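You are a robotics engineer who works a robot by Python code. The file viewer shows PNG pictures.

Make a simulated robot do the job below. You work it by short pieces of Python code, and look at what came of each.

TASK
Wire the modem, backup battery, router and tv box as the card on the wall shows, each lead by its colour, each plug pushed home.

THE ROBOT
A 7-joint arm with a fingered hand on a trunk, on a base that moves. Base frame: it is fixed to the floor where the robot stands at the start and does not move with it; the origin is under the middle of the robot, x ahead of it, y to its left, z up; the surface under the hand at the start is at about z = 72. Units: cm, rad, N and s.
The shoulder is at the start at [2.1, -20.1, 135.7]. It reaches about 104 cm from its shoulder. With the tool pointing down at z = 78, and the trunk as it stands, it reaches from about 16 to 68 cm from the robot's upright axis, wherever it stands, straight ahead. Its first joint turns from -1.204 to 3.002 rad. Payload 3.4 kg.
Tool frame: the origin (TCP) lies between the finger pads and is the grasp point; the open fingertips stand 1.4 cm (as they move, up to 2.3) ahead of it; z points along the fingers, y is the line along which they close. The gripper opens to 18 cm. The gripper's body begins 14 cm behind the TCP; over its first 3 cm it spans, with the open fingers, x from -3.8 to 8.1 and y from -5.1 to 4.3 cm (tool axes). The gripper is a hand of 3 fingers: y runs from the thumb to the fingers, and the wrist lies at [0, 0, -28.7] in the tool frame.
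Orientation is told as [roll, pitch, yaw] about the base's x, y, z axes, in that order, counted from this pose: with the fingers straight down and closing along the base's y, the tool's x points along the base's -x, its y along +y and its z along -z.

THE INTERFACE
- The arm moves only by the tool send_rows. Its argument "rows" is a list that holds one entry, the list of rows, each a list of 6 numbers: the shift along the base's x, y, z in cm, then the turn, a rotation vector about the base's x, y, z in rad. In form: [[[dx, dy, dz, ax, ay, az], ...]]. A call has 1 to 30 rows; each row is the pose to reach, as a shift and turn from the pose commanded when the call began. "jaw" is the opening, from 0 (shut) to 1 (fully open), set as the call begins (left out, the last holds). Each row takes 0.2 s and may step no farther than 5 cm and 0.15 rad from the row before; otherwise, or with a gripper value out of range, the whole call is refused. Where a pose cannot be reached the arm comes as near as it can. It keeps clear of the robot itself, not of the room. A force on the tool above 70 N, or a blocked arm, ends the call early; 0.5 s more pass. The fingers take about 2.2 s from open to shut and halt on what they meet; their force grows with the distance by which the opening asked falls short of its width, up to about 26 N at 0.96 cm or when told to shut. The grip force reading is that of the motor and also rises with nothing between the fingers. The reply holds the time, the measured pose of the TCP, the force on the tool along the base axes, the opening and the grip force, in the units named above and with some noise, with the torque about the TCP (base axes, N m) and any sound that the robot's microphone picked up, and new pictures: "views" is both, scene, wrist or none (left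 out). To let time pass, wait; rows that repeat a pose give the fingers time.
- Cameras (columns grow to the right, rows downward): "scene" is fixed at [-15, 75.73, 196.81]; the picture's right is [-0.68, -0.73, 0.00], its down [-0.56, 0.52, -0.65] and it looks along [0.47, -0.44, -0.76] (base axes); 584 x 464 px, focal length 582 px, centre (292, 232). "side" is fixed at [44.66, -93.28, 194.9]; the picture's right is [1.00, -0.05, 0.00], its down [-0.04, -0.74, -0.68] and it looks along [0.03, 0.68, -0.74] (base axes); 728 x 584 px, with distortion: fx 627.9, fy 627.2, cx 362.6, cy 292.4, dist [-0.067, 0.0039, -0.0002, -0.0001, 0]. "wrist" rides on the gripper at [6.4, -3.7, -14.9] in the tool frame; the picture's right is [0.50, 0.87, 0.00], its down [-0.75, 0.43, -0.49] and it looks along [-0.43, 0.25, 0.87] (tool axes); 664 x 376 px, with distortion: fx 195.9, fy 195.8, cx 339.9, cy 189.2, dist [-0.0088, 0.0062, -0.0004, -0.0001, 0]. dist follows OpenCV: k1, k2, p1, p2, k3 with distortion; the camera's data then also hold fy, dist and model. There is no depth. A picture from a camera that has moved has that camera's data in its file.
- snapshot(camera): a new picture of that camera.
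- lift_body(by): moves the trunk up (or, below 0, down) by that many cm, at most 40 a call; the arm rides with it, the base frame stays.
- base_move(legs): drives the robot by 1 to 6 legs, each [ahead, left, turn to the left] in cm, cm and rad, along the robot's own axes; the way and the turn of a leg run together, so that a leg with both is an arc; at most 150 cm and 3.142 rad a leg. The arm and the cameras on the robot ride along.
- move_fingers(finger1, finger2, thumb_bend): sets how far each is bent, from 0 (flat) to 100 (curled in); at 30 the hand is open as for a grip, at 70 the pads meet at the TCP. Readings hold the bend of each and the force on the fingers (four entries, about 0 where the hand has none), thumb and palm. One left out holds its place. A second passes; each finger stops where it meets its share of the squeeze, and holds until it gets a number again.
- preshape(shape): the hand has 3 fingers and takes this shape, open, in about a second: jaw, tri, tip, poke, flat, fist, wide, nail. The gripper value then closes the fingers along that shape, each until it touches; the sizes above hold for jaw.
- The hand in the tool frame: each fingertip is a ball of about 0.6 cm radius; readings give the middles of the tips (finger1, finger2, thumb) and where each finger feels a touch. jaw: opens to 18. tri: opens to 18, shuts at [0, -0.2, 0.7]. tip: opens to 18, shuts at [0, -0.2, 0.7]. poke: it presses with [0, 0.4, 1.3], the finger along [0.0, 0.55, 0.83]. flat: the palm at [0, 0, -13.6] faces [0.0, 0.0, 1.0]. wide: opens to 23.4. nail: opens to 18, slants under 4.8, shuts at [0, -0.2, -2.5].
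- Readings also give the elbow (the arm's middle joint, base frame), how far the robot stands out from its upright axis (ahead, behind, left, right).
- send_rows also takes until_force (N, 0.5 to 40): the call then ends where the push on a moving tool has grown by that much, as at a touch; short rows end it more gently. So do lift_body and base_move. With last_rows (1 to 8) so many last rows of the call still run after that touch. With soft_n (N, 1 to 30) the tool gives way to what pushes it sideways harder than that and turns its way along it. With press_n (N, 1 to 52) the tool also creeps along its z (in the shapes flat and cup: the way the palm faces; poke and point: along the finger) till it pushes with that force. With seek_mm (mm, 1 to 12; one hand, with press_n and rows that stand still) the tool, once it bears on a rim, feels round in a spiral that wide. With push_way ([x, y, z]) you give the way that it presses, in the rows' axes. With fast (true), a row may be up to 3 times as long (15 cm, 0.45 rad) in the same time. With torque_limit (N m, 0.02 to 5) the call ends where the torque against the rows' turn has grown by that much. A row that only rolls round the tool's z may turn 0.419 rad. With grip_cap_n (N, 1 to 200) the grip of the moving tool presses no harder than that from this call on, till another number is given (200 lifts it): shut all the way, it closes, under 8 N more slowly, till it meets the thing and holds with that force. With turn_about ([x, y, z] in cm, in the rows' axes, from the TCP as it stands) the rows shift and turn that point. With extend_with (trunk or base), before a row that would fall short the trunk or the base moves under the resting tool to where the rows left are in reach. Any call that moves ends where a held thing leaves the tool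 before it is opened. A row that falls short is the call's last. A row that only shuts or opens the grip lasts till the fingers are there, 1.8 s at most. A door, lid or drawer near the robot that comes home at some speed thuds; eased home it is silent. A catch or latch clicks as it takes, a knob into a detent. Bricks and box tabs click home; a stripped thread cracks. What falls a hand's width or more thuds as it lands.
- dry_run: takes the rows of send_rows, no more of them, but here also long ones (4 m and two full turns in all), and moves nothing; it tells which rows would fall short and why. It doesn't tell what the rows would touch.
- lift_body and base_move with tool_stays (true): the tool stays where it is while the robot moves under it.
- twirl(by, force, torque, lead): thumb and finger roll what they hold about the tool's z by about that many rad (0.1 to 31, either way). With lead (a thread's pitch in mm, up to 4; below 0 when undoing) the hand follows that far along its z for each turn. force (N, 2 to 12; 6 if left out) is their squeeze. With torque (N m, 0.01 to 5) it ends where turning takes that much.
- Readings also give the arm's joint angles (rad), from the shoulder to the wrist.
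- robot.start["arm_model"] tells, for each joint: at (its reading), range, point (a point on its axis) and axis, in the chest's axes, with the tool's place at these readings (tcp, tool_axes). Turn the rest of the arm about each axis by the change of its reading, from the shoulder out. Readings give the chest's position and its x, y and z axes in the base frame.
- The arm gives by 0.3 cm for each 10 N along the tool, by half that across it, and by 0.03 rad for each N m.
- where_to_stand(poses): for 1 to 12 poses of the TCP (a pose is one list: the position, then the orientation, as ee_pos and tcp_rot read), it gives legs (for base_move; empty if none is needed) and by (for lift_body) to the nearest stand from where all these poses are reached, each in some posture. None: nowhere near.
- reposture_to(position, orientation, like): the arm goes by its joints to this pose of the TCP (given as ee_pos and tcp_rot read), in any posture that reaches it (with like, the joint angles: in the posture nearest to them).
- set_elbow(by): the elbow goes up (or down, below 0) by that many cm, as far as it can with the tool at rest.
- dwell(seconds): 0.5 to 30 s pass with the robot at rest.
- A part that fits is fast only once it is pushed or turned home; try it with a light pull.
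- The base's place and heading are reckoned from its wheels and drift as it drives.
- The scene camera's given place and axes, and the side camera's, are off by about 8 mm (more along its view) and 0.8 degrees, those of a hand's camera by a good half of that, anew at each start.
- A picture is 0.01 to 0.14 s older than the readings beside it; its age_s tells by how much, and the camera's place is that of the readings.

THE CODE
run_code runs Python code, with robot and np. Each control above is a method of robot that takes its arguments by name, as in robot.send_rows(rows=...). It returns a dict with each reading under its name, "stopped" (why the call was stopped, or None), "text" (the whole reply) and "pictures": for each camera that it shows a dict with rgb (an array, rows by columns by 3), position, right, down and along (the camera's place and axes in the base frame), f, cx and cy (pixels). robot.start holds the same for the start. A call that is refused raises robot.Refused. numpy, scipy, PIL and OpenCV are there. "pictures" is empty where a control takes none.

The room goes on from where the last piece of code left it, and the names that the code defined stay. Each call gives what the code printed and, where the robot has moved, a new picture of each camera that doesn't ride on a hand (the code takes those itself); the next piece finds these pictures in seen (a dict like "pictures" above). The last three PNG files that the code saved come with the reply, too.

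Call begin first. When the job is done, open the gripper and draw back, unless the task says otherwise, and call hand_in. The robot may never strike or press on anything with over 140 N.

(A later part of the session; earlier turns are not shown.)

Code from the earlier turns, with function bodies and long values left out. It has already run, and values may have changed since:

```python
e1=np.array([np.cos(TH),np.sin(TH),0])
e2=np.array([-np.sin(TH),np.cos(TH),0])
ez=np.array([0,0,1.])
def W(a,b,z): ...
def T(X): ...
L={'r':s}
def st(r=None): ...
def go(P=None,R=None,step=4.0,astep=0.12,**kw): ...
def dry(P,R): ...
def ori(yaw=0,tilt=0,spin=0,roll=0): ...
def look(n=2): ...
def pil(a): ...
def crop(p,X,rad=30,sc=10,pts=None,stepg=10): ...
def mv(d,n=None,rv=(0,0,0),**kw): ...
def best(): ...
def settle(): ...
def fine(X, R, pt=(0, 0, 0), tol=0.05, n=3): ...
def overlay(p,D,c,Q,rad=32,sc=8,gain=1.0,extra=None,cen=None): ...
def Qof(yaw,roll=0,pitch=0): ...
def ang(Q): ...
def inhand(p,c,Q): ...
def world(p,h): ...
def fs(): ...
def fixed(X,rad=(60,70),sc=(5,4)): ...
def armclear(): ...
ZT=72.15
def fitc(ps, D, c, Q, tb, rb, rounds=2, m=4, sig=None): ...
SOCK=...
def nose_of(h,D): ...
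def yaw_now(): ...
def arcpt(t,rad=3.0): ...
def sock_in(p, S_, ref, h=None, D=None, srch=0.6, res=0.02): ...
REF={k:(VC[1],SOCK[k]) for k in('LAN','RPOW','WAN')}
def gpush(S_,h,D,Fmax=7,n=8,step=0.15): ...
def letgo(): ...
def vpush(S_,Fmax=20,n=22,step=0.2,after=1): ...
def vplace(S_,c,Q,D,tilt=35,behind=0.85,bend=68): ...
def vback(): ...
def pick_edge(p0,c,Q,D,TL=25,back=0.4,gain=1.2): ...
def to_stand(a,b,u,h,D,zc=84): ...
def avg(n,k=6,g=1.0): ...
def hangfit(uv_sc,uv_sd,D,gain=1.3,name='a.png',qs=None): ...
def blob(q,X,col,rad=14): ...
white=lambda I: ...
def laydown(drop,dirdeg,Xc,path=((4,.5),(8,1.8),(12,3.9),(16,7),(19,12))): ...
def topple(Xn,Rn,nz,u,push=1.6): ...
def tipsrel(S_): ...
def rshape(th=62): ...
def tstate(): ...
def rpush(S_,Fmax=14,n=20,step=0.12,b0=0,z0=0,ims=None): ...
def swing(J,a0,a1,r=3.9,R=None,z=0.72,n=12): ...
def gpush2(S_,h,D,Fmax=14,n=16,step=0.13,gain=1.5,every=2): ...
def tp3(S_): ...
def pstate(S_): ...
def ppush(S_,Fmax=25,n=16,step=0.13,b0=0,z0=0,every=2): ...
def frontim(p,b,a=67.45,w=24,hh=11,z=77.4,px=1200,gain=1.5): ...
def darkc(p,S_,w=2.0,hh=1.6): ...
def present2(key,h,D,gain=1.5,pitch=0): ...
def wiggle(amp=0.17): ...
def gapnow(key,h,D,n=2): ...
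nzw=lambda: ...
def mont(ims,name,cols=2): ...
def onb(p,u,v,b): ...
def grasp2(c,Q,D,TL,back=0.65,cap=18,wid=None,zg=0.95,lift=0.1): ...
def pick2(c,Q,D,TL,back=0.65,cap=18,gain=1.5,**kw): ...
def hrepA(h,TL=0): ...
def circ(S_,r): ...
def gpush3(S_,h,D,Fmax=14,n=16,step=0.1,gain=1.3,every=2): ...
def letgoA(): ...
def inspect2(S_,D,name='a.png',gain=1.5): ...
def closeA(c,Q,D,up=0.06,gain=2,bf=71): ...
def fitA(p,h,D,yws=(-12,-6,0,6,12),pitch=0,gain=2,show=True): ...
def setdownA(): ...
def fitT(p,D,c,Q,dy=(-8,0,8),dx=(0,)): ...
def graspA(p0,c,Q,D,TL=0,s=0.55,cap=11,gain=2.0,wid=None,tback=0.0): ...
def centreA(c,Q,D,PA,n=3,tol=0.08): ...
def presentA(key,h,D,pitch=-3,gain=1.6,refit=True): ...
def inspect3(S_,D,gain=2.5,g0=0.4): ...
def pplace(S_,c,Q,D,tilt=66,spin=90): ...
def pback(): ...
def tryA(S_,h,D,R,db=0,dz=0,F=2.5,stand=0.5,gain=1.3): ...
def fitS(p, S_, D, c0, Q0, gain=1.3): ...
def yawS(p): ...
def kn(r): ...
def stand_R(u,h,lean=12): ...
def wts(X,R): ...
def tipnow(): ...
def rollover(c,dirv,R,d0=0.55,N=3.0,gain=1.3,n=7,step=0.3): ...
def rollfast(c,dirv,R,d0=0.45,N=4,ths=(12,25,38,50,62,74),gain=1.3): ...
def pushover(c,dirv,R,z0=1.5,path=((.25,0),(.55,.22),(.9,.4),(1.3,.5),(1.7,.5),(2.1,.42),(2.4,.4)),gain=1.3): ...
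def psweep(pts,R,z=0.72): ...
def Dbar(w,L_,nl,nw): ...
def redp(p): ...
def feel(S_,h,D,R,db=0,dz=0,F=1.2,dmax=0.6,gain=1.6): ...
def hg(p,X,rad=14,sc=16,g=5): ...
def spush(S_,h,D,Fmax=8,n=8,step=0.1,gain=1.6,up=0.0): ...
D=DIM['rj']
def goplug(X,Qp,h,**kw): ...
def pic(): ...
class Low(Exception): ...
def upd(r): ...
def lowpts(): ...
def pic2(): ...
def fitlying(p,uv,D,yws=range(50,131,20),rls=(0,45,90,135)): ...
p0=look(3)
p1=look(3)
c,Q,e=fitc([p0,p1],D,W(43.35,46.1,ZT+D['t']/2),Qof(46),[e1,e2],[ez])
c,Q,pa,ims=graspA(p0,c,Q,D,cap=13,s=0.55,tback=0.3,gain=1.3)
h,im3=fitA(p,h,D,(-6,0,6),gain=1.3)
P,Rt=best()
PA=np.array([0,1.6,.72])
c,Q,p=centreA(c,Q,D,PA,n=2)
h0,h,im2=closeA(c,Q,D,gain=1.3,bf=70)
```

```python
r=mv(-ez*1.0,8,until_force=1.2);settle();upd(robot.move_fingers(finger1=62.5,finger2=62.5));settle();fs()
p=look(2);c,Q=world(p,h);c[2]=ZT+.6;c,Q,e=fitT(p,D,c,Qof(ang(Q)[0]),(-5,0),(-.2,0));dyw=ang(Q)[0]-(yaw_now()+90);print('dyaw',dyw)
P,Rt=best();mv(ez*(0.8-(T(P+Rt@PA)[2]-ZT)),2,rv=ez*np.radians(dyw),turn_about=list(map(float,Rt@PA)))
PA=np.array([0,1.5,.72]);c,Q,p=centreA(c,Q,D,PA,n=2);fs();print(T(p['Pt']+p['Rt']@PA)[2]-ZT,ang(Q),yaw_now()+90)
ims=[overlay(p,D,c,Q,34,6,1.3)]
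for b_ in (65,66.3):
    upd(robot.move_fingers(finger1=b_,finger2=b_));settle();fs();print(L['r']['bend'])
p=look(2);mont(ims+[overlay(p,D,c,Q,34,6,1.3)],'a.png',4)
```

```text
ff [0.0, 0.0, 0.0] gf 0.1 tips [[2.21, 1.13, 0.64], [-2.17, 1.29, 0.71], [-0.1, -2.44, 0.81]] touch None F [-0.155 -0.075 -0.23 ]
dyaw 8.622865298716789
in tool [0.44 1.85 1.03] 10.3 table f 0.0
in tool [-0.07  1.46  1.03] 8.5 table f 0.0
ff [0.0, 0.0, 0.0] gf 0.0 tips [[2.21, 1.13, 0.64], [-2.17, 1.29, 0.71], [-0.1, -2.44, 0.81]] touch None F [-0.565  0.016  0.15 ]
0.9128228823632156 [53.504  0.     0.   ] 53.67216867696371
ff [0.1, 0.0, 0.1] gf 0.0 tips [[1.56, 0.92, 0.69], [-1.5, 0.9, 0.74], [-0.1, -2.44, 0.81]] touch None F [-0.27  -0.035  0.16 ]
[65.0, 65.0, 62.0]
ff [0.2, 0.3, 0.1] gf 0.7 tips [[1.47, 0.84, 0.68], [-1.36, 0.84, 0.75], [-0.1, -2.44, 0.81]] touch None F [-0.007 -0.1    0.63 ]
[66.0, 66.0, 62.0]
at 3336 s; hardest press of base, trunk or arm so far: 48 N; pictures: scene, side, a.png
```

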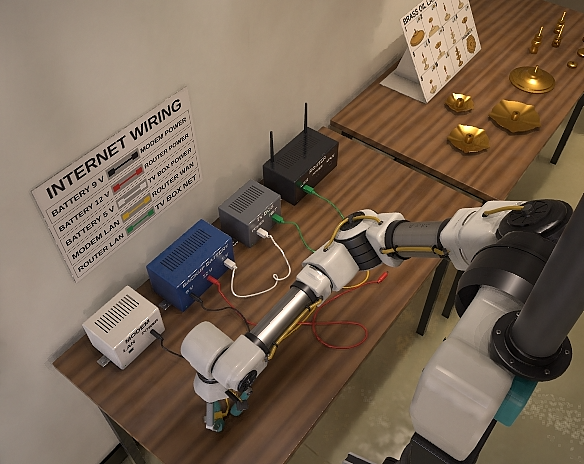

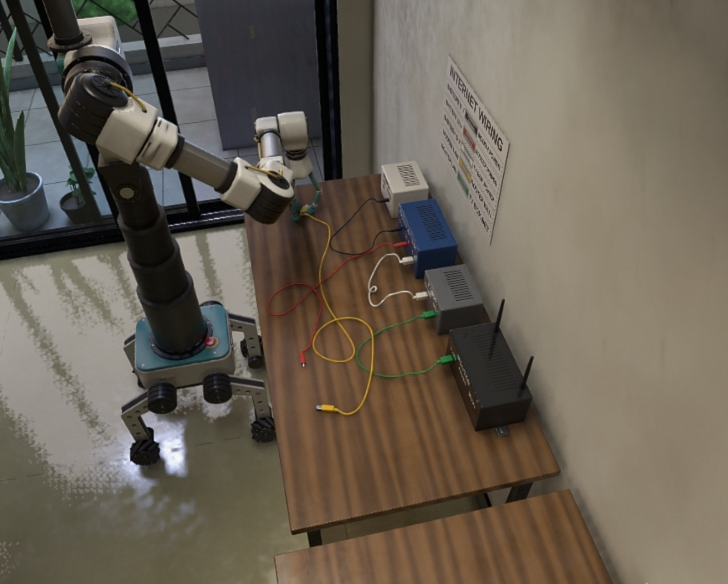

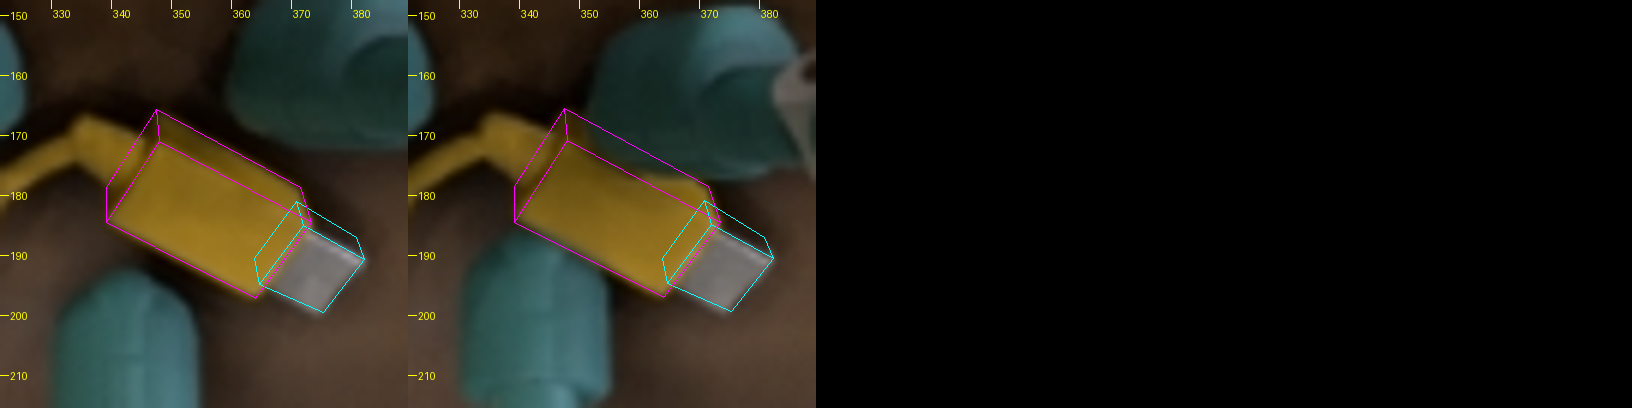

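```python
mv(-ez*0.08,1)
for b_ in (67.7,69.2):
    upd(robot.move_fingers(finger1=b_,finger2=b_));settle();fs();print(L['r']['bend'])
pb=look(2);c2,Q2,e=fitc([pb],D,c,Q,[e1,e2],[ez]);h0=inhand(pb,c2,Q2);hrepA(h0)
mv(ez*1.0,4);p=look(3);fs();h,im3=fitA(p,h0,D,(-4,0,4),gain=1.3);mont([overlay(pb,D,c2,Q2,30,7,1.3)]+im3,'a.png',4)
```

```text
ff [4.0, 4.4, 0.0] gf 4.3 tips [[1.34, 0.58, 0.77], [-1.23, 0.6, 0.84], [-0.1, -2.44, 0.81]] touch [[0.77, 0.58, 0.75], [-0.77, 0.61, 0.84], None] F [0.609 0.179 1.56 ]
[66.0, 67.0, 62.0]
ff [8.0, 7.4, 0.0] gf 7.2 tips [[1.14, 0.64, 0.9], [-1.19, 0.62, 0.86], [-0.1, -2.44, 0.81]] touch [[0.75, 0.58, 0.9], [-0.79, 0.65, 0.85], None] F [-1.192 -0.088  1.83 ]
[67.0, 66.0, 62.0]
in hand c [-0.085  1.294  0.986] yaw,pitch,roll [-1.208  0.106 -0.166]
ff [7.5, 7.4, 0.0] gf 7.9 tips [[1.13, 0.67, 0.96], [-1.29, 0.67, 0.85], [-0.1, -2.44, 0.81]] touch [[0.74, 0.73, 0.93], [-0.88, 0.69, 0.88], None] F [0.178 0.03  0.18 ]
11.92 [-0.12  1.37  0.99] -2.9 | 11.97 [-0.12  1.37  0.99] -2.9 | 11.92 [-0.12  1.37  0.99] -2.9 | 
in hand c [-0.118  1.365  0.986] yaw,pitch,roll [-2.932  0.     0.   ]
at 3343 s; hardest press of base, trunk or arm so far: 48 N; pictures: scene, side, a.png
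```

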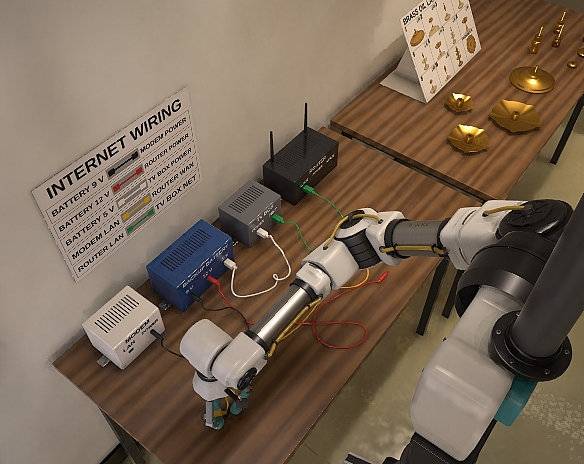

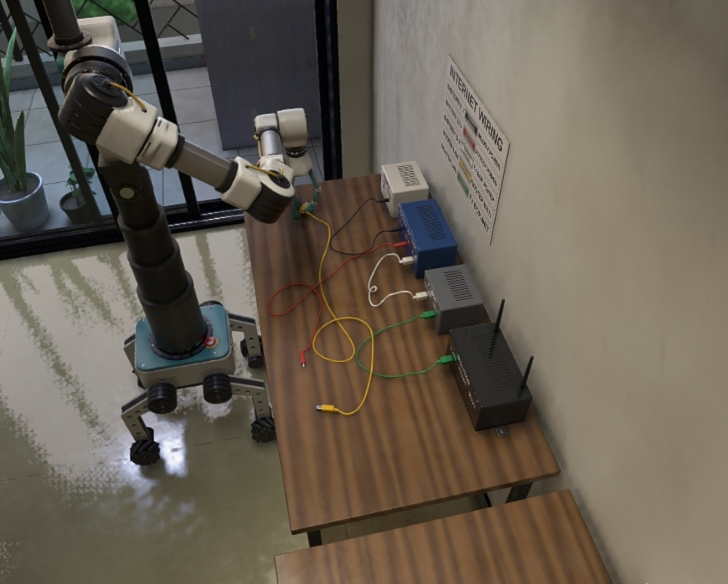

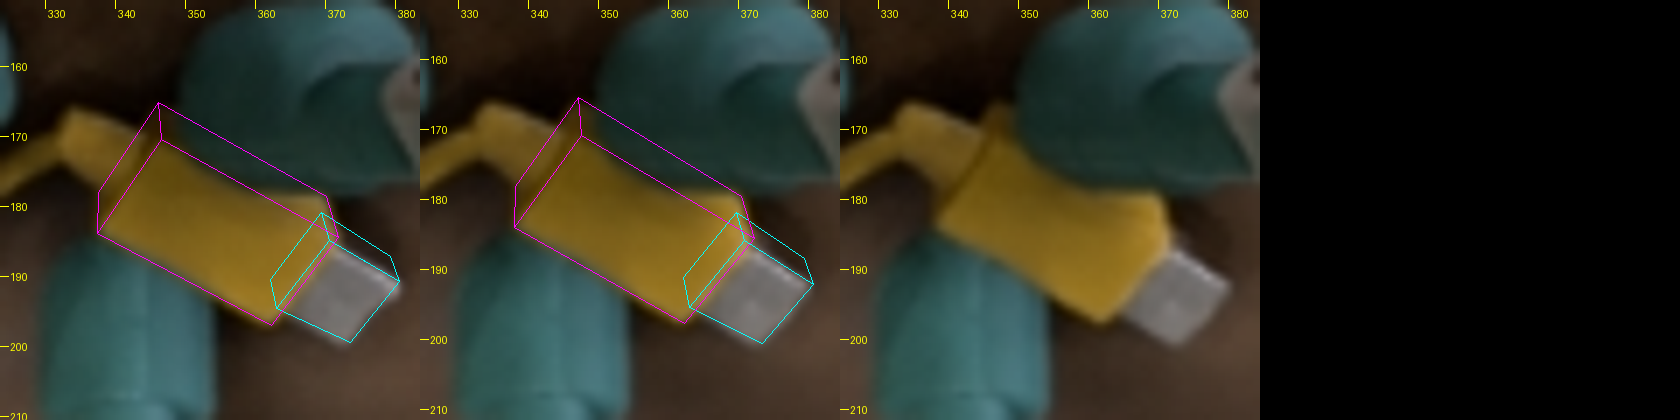

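```python
go(W(47,48,77),ori(45,0,-90),step=1.2,astep=.08);go(W(58,55.5,77),ori(35,0,-90),step=1.2,astep=.08);armclear();go(W(58,48,77.5),ori(0,0,-90),step=1.2,astep=.08);settle();fs();armclear()
p=look(3);h,im3=fitA(p,h,D,(-12,-6,0,6),gain=1.3);mont(im3+[pil(p['rgb']*1.2)],'a.png',3)
```

```text
arm clear: table 28.5 wall 20.1 elbow [ 32.009  32.835 117.872]
ff [7.3, 7.4, 0.0] gf 7.6 tips [[1.09, 0.75, 0.86], [-1.29, 0.67, 0.85], [-0.1, -2.44, 0.81]] touch [[0.74, 0.7, 0.91], [-0.95, 0.73, 0.86], None] F [0.345 0.296 0.17 ]
arm clear: table 29.2 wall 19.8 elbow [ 35.576  21.759 117.049]
7.67 [-0.14  1.37  0.99] -4.4 | 7.67 [-0.14  1.36  0.99] -4.3 | 7.72 [-0.14  1.36  0.99] -4.3 | 7.67 [-0.14  1.36  0.99] -4.3 | 
in hand c [-0.139  1.364  0.986] yaw,pitch,roll [-4.324  0.     0.   ]
at 3352 s; hardest press of base, trunk or arm so far: 48 N; pictures: scene, side, a.png
```

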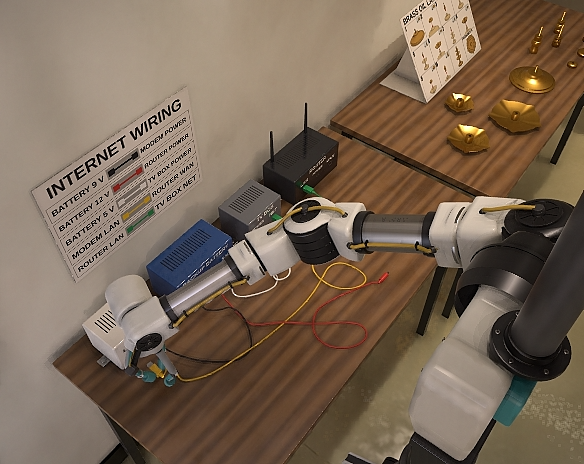

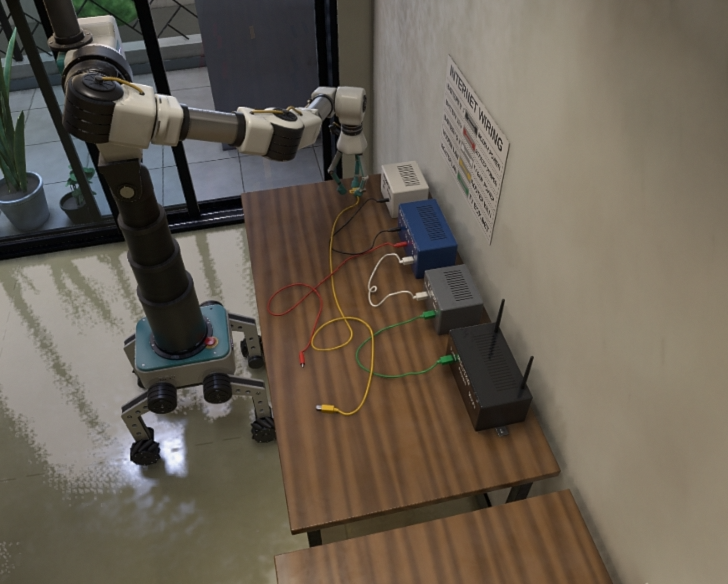

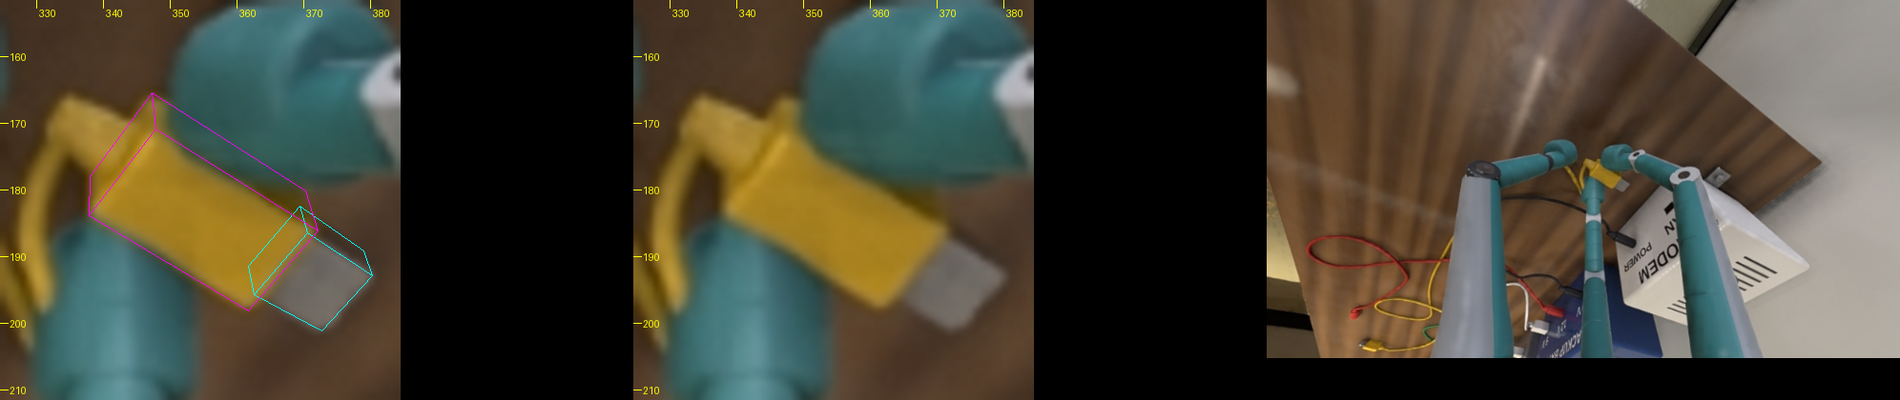

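```python
upd(robot.move_fingers(thumb_bend=65.5));upd(robot.move_fingers(thumb_bend=67.3));settle();fs()
p=look(4);h,im3=fitA(p,h,D,(-6,0),gain=1.3)
cf,Qf,e=fitc([p],D,*world(p,h),[p['Rt'][:,0],p['Rt'][:,1]],np.eye(3));hrepA(inhand(p,cf,Qf));print(e)
h,R,S2,ims=presentA('MLAN',h,D,pitch=-2.5,gain=1.2);mont(im3+ims+fixed(S2,(30,36),(6,5)),'a.png',3)
```

```text
ff [7.4, 7.4, 0.0] gf 8.7 tips [[1.08, 0.97, 0.8], [-1.29, 0.94, 0.86], [0.05, -1.14, 0.79]] touch [[0.67, 1.01, 0.91], [-0.97, 0.84, 0.85], [0.05, -0.76, 0.93]] F [ 0.33  -0.148  0.13 ]
6.61 [-0.15  1.62  0.99] -4.8 | 6.6 [-0.16  1.62  0.99] -4.7 | 
in hand c [-0.155  1.617  0.986] yaw,pitch,roll [-4.654  0.     0.   ]
in hand c [-0.115  1.62   0.986] yaw,pitch,roll [-3.727 -1.399  6.054]
6.123954046530629
7.25 [-0.14  1.62  0.99] -5.0 | 7.25 [-0.15  1.62  0.99] -5.0 | 7.22 [-0.15  1.63  0.99] -5.0 | 
in hand c [-0.152  1.625  0.986] yaw,pitch,roll [-4.984  0.     0.   ]
arm clear: table 28.6 wall 16.9 elbow [ 35.087  24.621 117.366]
ff [7.4, 7.4, 0.1] gf 8.4 tips [[1.08, 0.97, 0.8], [-1.29, 0.94, 0.86], [0.05, -1.14, 0.79]] touch [[0.73, 0.92, 0.89], [-0.92, 0.94, 0.9], [0.0, -0.67, 0.89]] F [ 0.05  -0.181 -0.35 ]
socket seen off [ 0.   -0.08 -0.12] 0.97 [ 0.    -0.098 -0.161] tilt 2.5000000000000027
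at 3362 s; hardest press of base, trunk or arm so far: 48 N; pictures: scene, side, a.png
```

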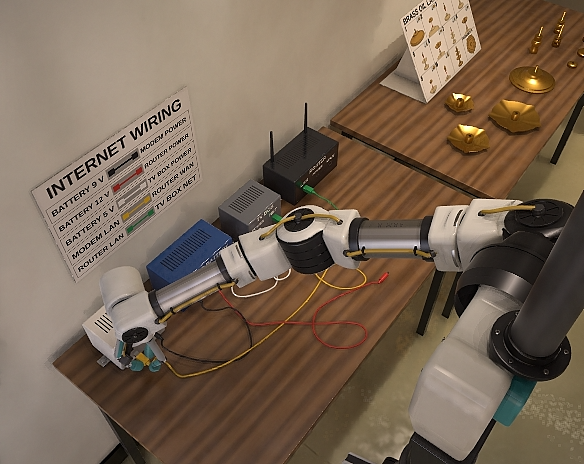

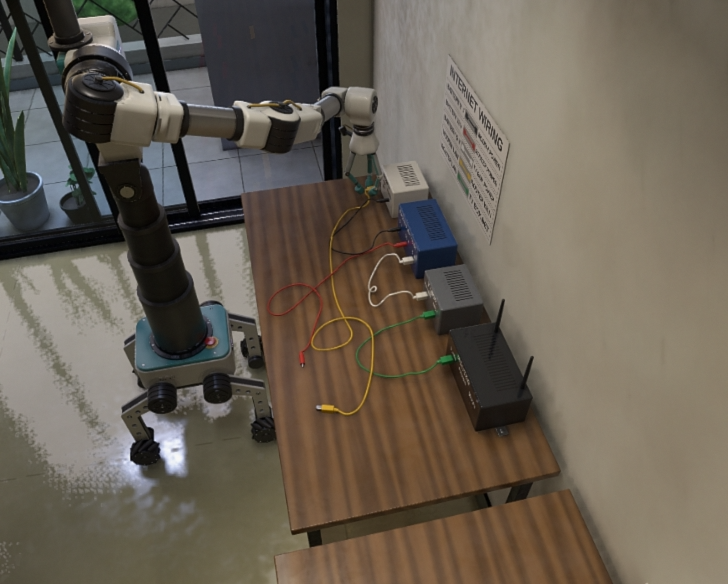

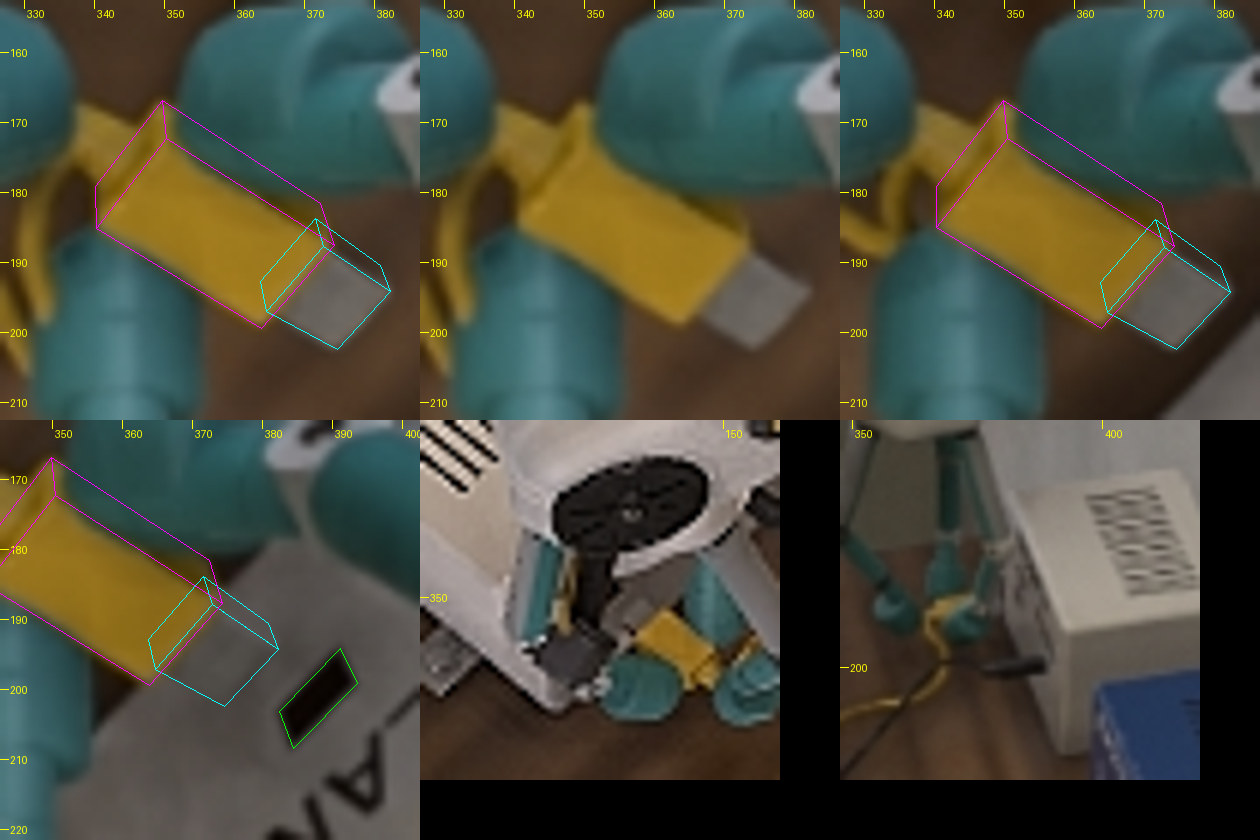

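```python
im4=feel(S2,h,D,R,0.0,0.05,F=1.5,dmax=0.7,gain=1.2);mont(im4,'a.png',2)
```

```text
[-0.44 -0.07 -0.1 ] [-0.2 -0.2  0.1] [7.5, 7.4] 2.3
[-0.17  0.01 -0.04] [ 0.1 -0.3 -0.3] [7.4, 7.2] 2.3
[-0.09  0.13 -0.03] [0.1 0.4 0. ] [7.4, 7.3] 2.3
[ 0.03 -0.03 -0.  ] [-0.  -0.2 -0.1] [6.9, 6.9] 0.2
[ 0.07  0.01 -0.03] [-0.6  0.2  0.3] [6.8, 6.6] 0.2
[ 0.19  0.02 -0.04] [-0.9 -0.1 -0.1] [6.9, 6.8] 0.1
[0.32 0.03 0.12] [-2.1  0.1  0. ] [6.7, 6.6] 0.8
ff [6.8, 6.6, 0.0] gf 7.4 tips [[1.05, 0.84, 0.87], [-1.27, 0.63, 0.88], [0.02, -1.41, 0.66]] touch [[0.75, 0.8, 0.92], [-0.87, 0.75, 0.94], [0.07, -0.83, 0.97]] F [-2.53   0.508 -0.02 ]
at 3376 s; hardest press of base, trunk or arm so far: 48 N; pictures: scene, side, a.png
```

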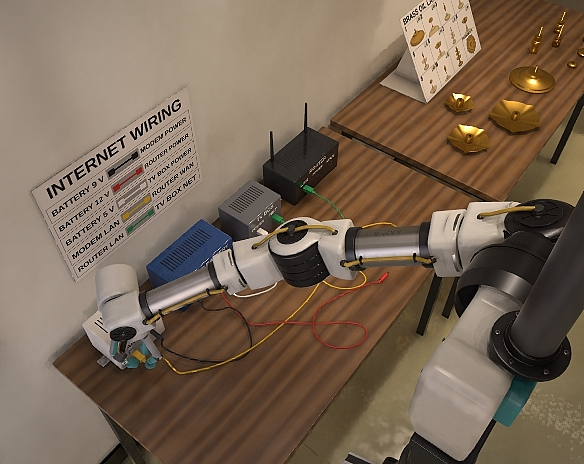

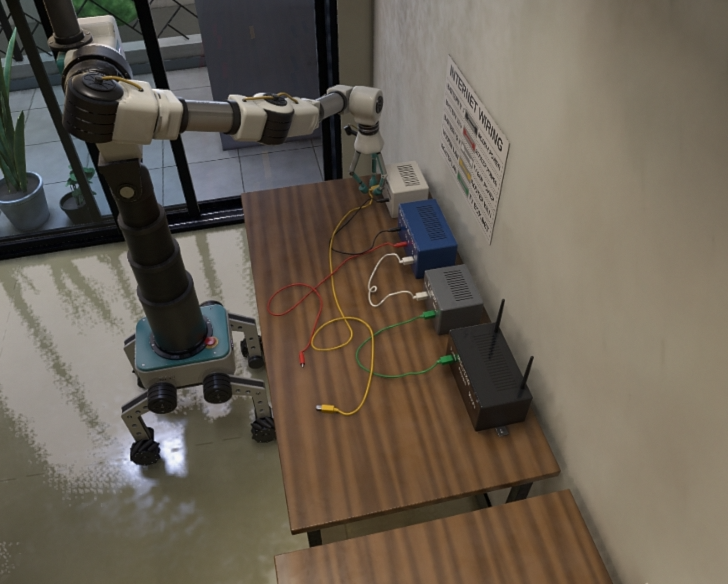

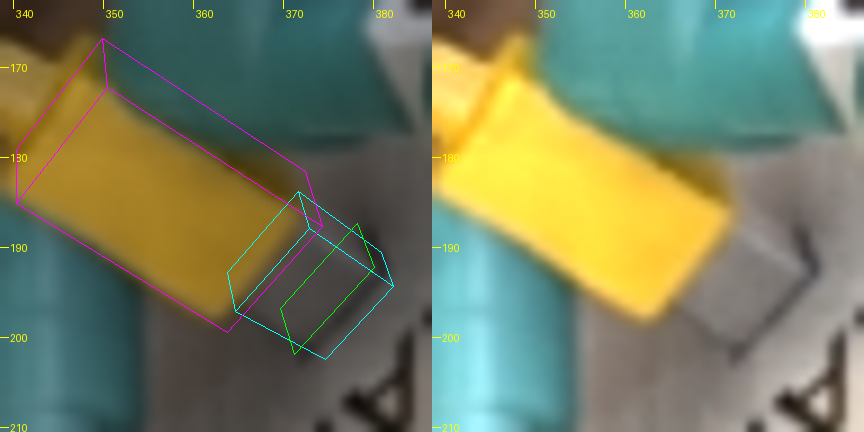

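```python
mv(e2*0.06+ez*0.04,1);settle();fs();ims=spush(S2,h,D,Fmax=6,n=6,gain=1.3);p=look(3);mont(ims+[crop(dict(p,rgb=p['rgb']*2.2),S2-e1*1.2,24,9)],'a.png',4)
```

```text
ff [6.4, 6.8, 0.1] gf 7.0 tips [[1.13, 0.91, 0.86], [-1.27, 0.63, 0.88], [0.02, -1.41, 0.66]] touch [[0.7, 0.81, 0.94], [-0.91, 0.83, 0.94], [-0.03, -0.9, 1.02]] F [-1.709 -0.202 -0.25 ]
nose [0.36 0.06 0.03] F [-2.5 -0.3 -0.3] ff [6.8, 6.8] 0.9 [[0.7, 0.78, 0.92], [-0.88, 0.7, 0.91], [-0.03, -1.03, 0.95]] None
nose [0.41 0.15 0.  ] F [-3.6 -0.3 -1. ] ff [6.8, 6.8] 3.7 [[0.7, 0.81, 0.94], [-0.86, 0.68, 0.84], [0.01, -0.9, 0.96]] None
nose [ 0.48  0.11 -0.05] F [-5.5 -0.2 -0.7] ff [6.9, 6.7] 4.0 [[0.65, 0.79, 0.79], [-0.92, 0.71, 0.89], [0.0, -0.96, 0.99]] None
nose [ 0.5   0.15 -0.11] F [-6.7  0.  -0.4] ff [6.9, 6.8] 4.1 [[0.68, 0.76, 0.89], [-0.94, 0.76, 0.88], [0.02, -1.05, 1.01]] None
at 3385 s; hardest press of base, trunk or arm so far: 48 N; pictures: scene, side, a.png
```

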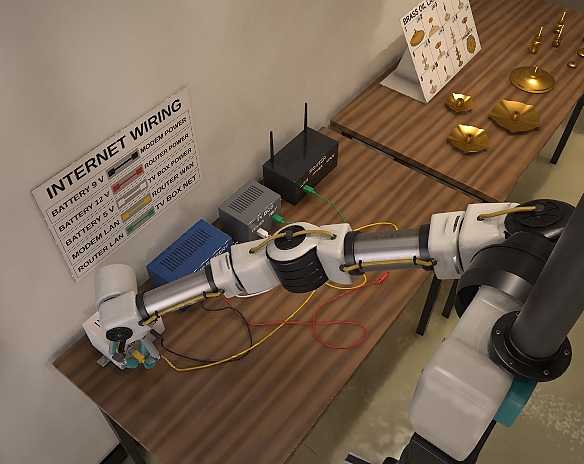

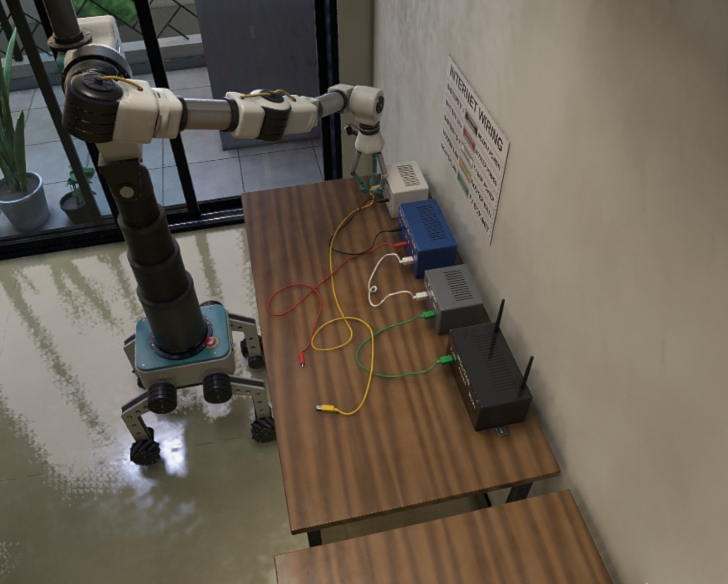

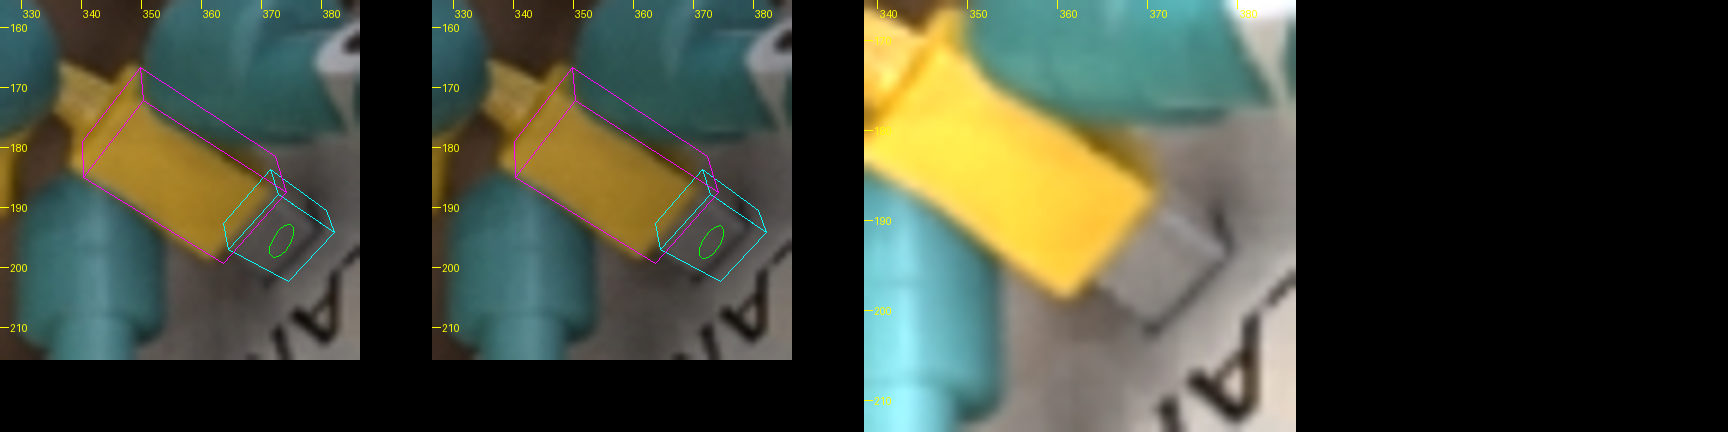

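```python
mv(-e1*0.9,4);p=look(4);fs();h,im3=fitA(p,h,D,(-9,-4),gain=1.3)
cf,Qf,e=fitc([p],D,*world(p,h),[p['Rt'][:,0],p['Rt'][:,1]],np.eye(3));hrepA(inhand(p,cf,Qf));print(e)
R=Qof(0,0,-2.5)@h[1].T
im4=feel(S2,h,D,R,0.05,0.24,F=2.0,dmax=0.8,gain=1.2);mont(im3+im4,'a.png',4)
```

```text
ff [6.9, 6.8, 0.0] gf 6.4 tips [[1.07, 0.99, 0.89], [-1.32, 0.77, 0.86], [-0.06, -1.4, 0.68]] touch [[0.75, 0.88, 0.94], [-0.89, 0.78, 0.93], [-0.05, -0.81, 0.88]] F [-0.053  0.161 -0.07 ]
8.42 [-0.16  1.53  0.99] -7.3 | 8.42 [-0.16  1.52  0.99] -7.3 | 
in hand c [-0.16   1.525  0.986] yaw,pitch,roll [-7.257  0.     0.   ]
in hand c [-0.104  1.519  0.986] yaw,pitch,roll [-6.275 -0.564  7.078]
8.236892237889345
[-0.35  0.05  0.14] [-0.4  0.  -0. ] [6.8, 6.8] 0.3
[-0.1   0.09  0.05] [-0.3  0.1  0. ] [6.7, 6.8] 0.3
[-0.02  0.09  0.16] [-0.5  0.1 -0.6] [6.7, 6.6] 0.4
[0.02 0.1  0.14] [-0.6  0.3 -0.2] [6.7, 6.8] 0.5
[0.15 0.21 0.09] [-1.5  0.1 -0.1] [6.6, 6.6] 0.9
[0.16 0.2  0.09] [-1.8 -0.2 -0.1] [6.6, 6.5] 1.0
[0.27 0.09 0.15] [-3.3  0.2 -0.1] [6.8, 6.6] 3.3
ff [6.8, 6.6, 0.0] gf 8.4 tips [[1.08, 0.96, 0.9], [-1.28, 0.79, 0.9], [0.02, -1.3, 0.65]] touch [[0.68, 0.92, 0.89], [-0.86, 0.78, 0.92], [0.06, -0.86, 0.95]] F [-3.166  0.121 -0.19 ]
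at 3400 s; hardest press of base, trunk or arm so far: 48 N; pictures: scene, side, a.png
```

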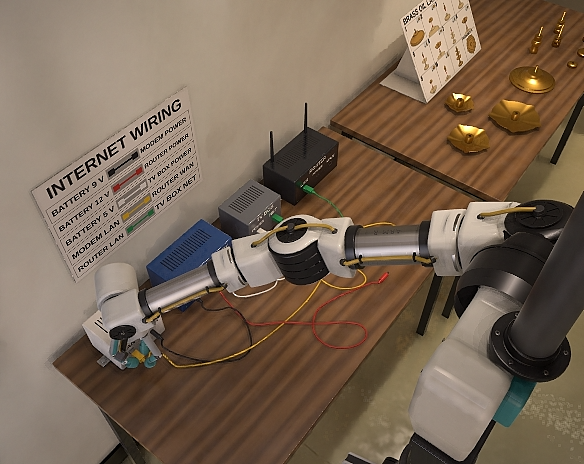

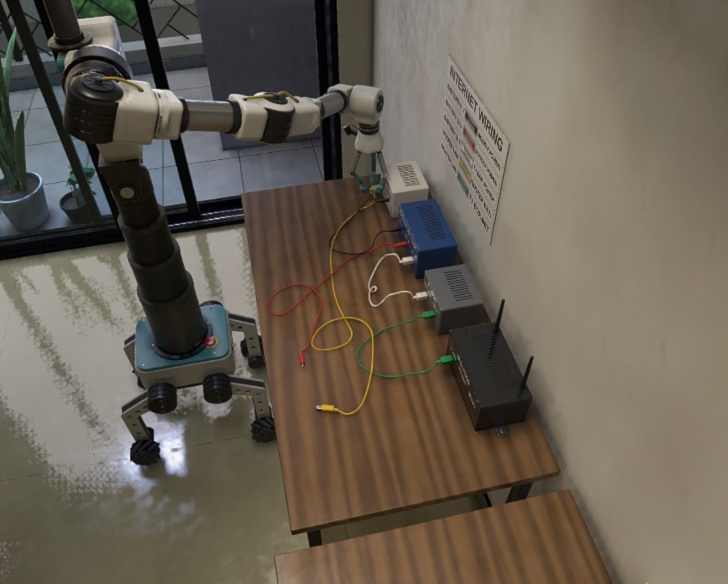

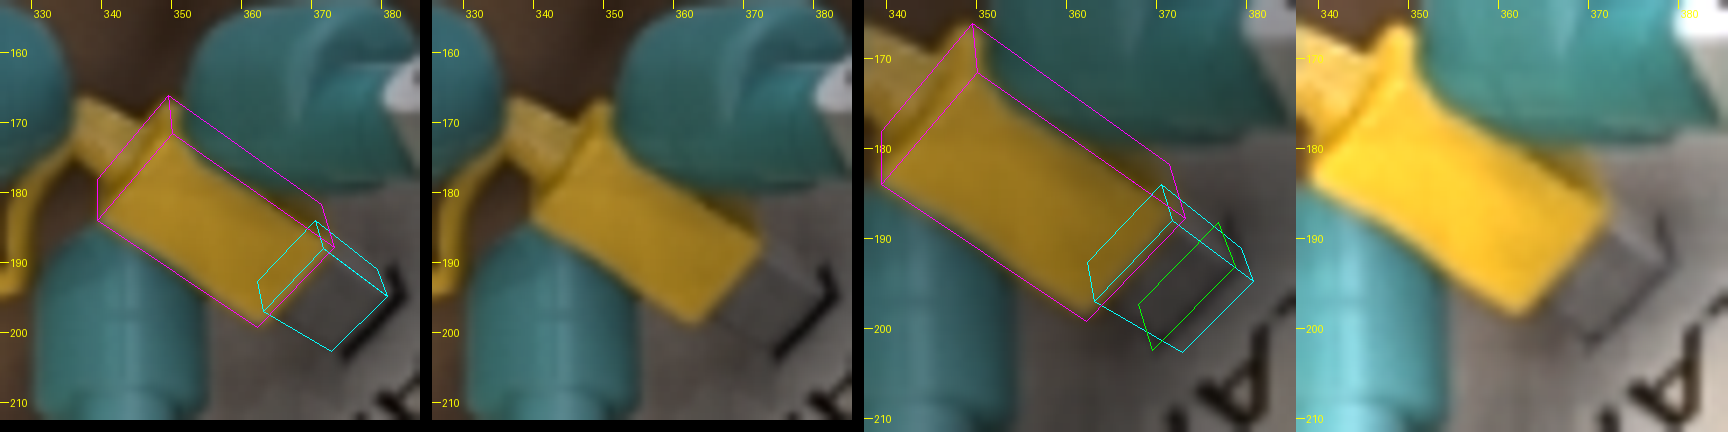

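```python
mv(-e1*1.3,4);p=look(5);fs()
cf,Qf,e=fitc([p],D,*world(p,h),[p['Rt'][:,0],p['Rt'][:,1]],np.eye(3));hf=inhand(p,cf,Qf);hrepA(hf);print(e);ims=[overlay(p,D,cf,Qf,30,7,1.4)]
y_,p_,r_=ang(ori(0,0,-90)@hf[1]);h=(hf[0],ori(0,0,-90).T@Qof(y_,6.5,0))
R=Qof(0,0,-2.0)@h[1].T;fine(S2-e1*1.0+ez*.12,R,nose_of(h,D),n=2);p=look(4);S3,sc_=sock_in(p,SOCK['MLAN'],REF['MLAN'],h,D);print(T(S3-S2),sc_)
im4=feel(S2,h,D,R,0.03,0.17,F=2.0,dmax=0.8,gain=1.2);mont(ims+im4,'a.png',4)
```

```text
ff [6.8, 6.8, 0.0] gf 7.0 tips [[1.08, 1.07, 0.85], [-1.3, 0.78, 0.92], [0.03, -1.33, 0.75]] touch [[0.7, 0.9, 0.86], [-0.87, 0.78, 0.9], None] F [-0.091  0.239  0.09 ]
in hand c [-0.138  1.538  0.986] yaw,pitch,roll [-5.532 -5.615  6.729]
8.150957735952652
[-0.    0.18  0.28] 0.95890594
** EXTRA {'out of reach, approached as far as the arm can': 'row 2 (row 2: joint 2 at its end (1 is at the shoulder); short by 0.5 cm and 0.0 rad)'}
** EXTRA {'out of reach, approached as far as the arm can': 'row 2 (row 2: joint 2 at its end (1 is at the shoulder); short by 0.4 cm and 0.0 rad)'}
[-0.49 -0.2   0.28] [-0.3 -0.2 -0.2] [6.7, 6.7] 0.0
[-0.41 -0.26  0.24] [-0.   0.7 -0.2] [6.8, 6.9] 0.0
[-0.4  -0.28  0.24] [-0.1  0.3  0.2] [6.8, 6.8] 0.0
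[-0.4  -0.29  0.26] [ 0.  -0.2 -0.1] [6.8, 6.9] 0.1
[-0.27 -0.29  0.31] [-0.1  0.1 -0.4] [6.8, 6.7] 0.0
[-0.35 -0.27  0.25] [-0.1 -0.1 -0.2] [6.8, 6.9] 0.0
[-0.35 -0.26  0.26] [-0.3 -0.1 -0.2] [6.8, 6.8] 0.0
[-0.19 -0.22  0.29] [-0.  -0.2 -0.2] [6.8, 6.8] 0.1
[-0.02 -0.28  0.47] [-1.4  0.2 -0.2] [6.6, 6.8] 0.6
[-0.02 -0.3   0.48] [-1.6  0.3 -0.3] [6.5, 6.6] 0.6
[-0.02 -0.29  0.48] [-1.8 -0.  -0.2] [6.6, 6.7] 0.6
[-0.03 -0.34  0.48] [-2.5  0.1  0.1] [6.6, 6.7] 1.1
ff [6.7, 6.7, 0.0] gf 7.1 tips [[1.1, 0.86, 0.91], [-1.29, 0.6, 0.86], [0.02, -1.48, 0.77]] touch [[0.76, 0.76, 0.91], [-0.91, 0.71, 0.87], [0.02, -0.93, 1.04]] F [-2.692  0.161 -0.3  ]
at 3427 s; hardest press of base, trunk or arm so far: 48 N; pictures: scene, side, a.png
```

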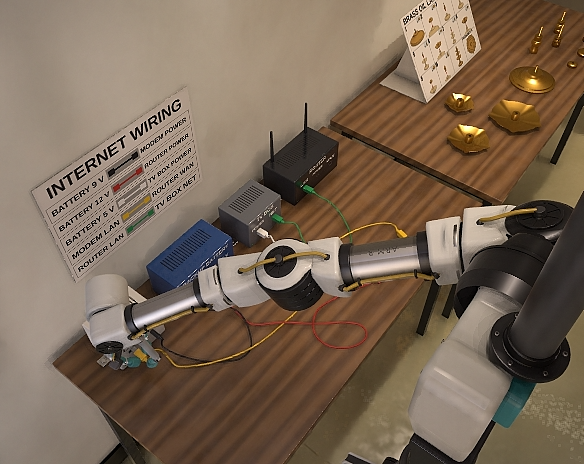

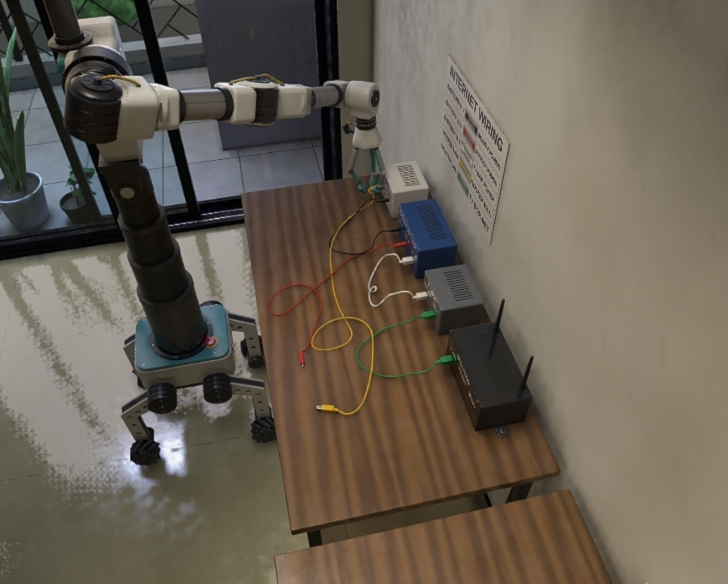

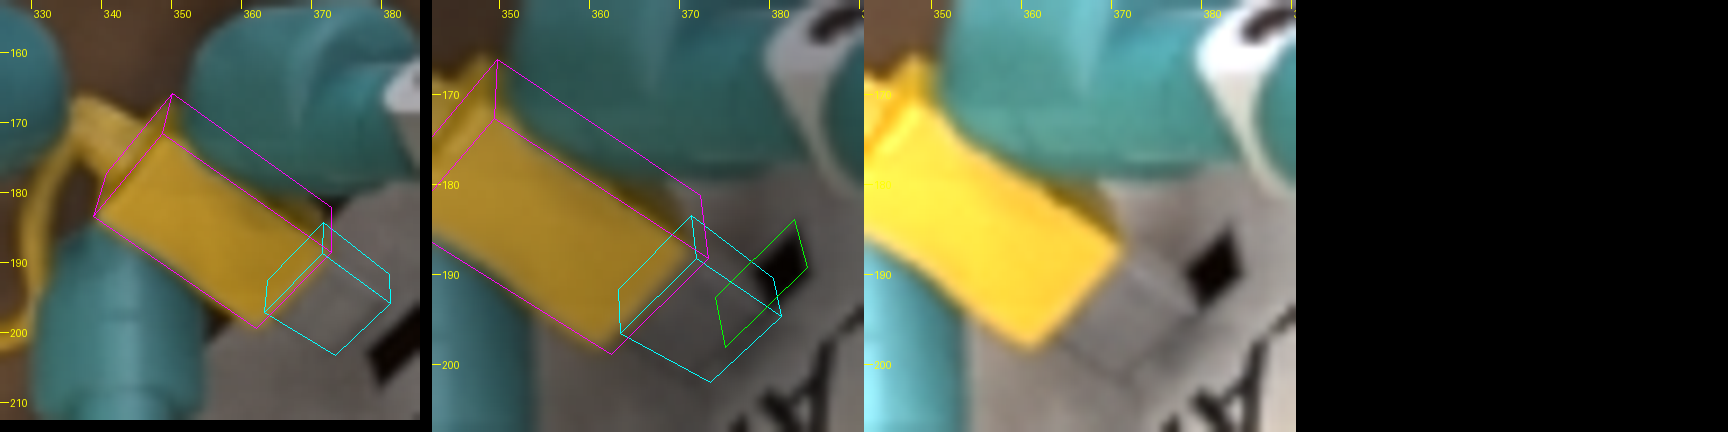

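```python
mv(-e1*2.0,4);st();armclear();upd(robot.lift_body(by=-8,tool_stays=True));st();armclear();print(L['r']['chest position'])
p=look(5);fs();cf,Qf,e=fitc([p],D,*world(p,h),[p['Rt'][:,0],p['Rt'][:,1]],np.eye(3));hf=inhand(p,cf,Qf);hrepA(hf);print(e)
dry(S2+e1*1.0-R@nose_of(h,D),R)
mont([overlay(p,D,cf,Qf,30,10,1.4),crop(dict(p,rgb=p['rgb']*1.6),cf,30,10)],'a.png',2)
```

```text
t 3429.4 T [61.496 47.465 77.61 ] rpy [0.038, -0.105, -1.304] F [ 0.717 -1.139  0.9  ] w 1.15 gf 6.7 stop None q [1.222, -0.237, -1.831, 0.756, 1.349, -1.271, 0.99]
arm clear: table 28.1 wall 17.6 elbow [ 35.296  27.029 118.741]
t 3431.2 T [61.385 47.464 77.77 ] rpy [0.04, -0.103, -1.305] F [-0.282 -0.459 -0.4  ] w 1.15 gf 7.2 stop None q [1.379, -0.113, -1.77, 1.063, 1.365, -1.391, 1.131]
arm clear: table 28.4 wall 17.8 elbow [ 38.589  22.42  115.36 ]
[-5.78, 34.03, 124.53]
ff [7.0, 6.9, 0.1] gf 6.8 tips [[1.1, 0.86, 0.91], [-1.42, 0.72, 0.85], [0.02, -1.48, 0.77]] touch [[0.72, 0.89, 0.99], [-0.89, 0.6, 0.91], None] F [-0.132 -0.292 -0.21 ]
in hand c [-0.151  1.445  0.986] yaw,pitch,roll [-7.709 -2.823  3.932]
7.947498569118917
every row is in reach
fingertips at the last pose, as now bent (base frame): [[56.3, 59.1, 76.2], [56.7, 56.8, 76.4], [54.2, 57.5, 76.3]]
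at 3432 s; hardest press of base, trunk or arm so far: 48 N; pictures: scene, side, a.png
```

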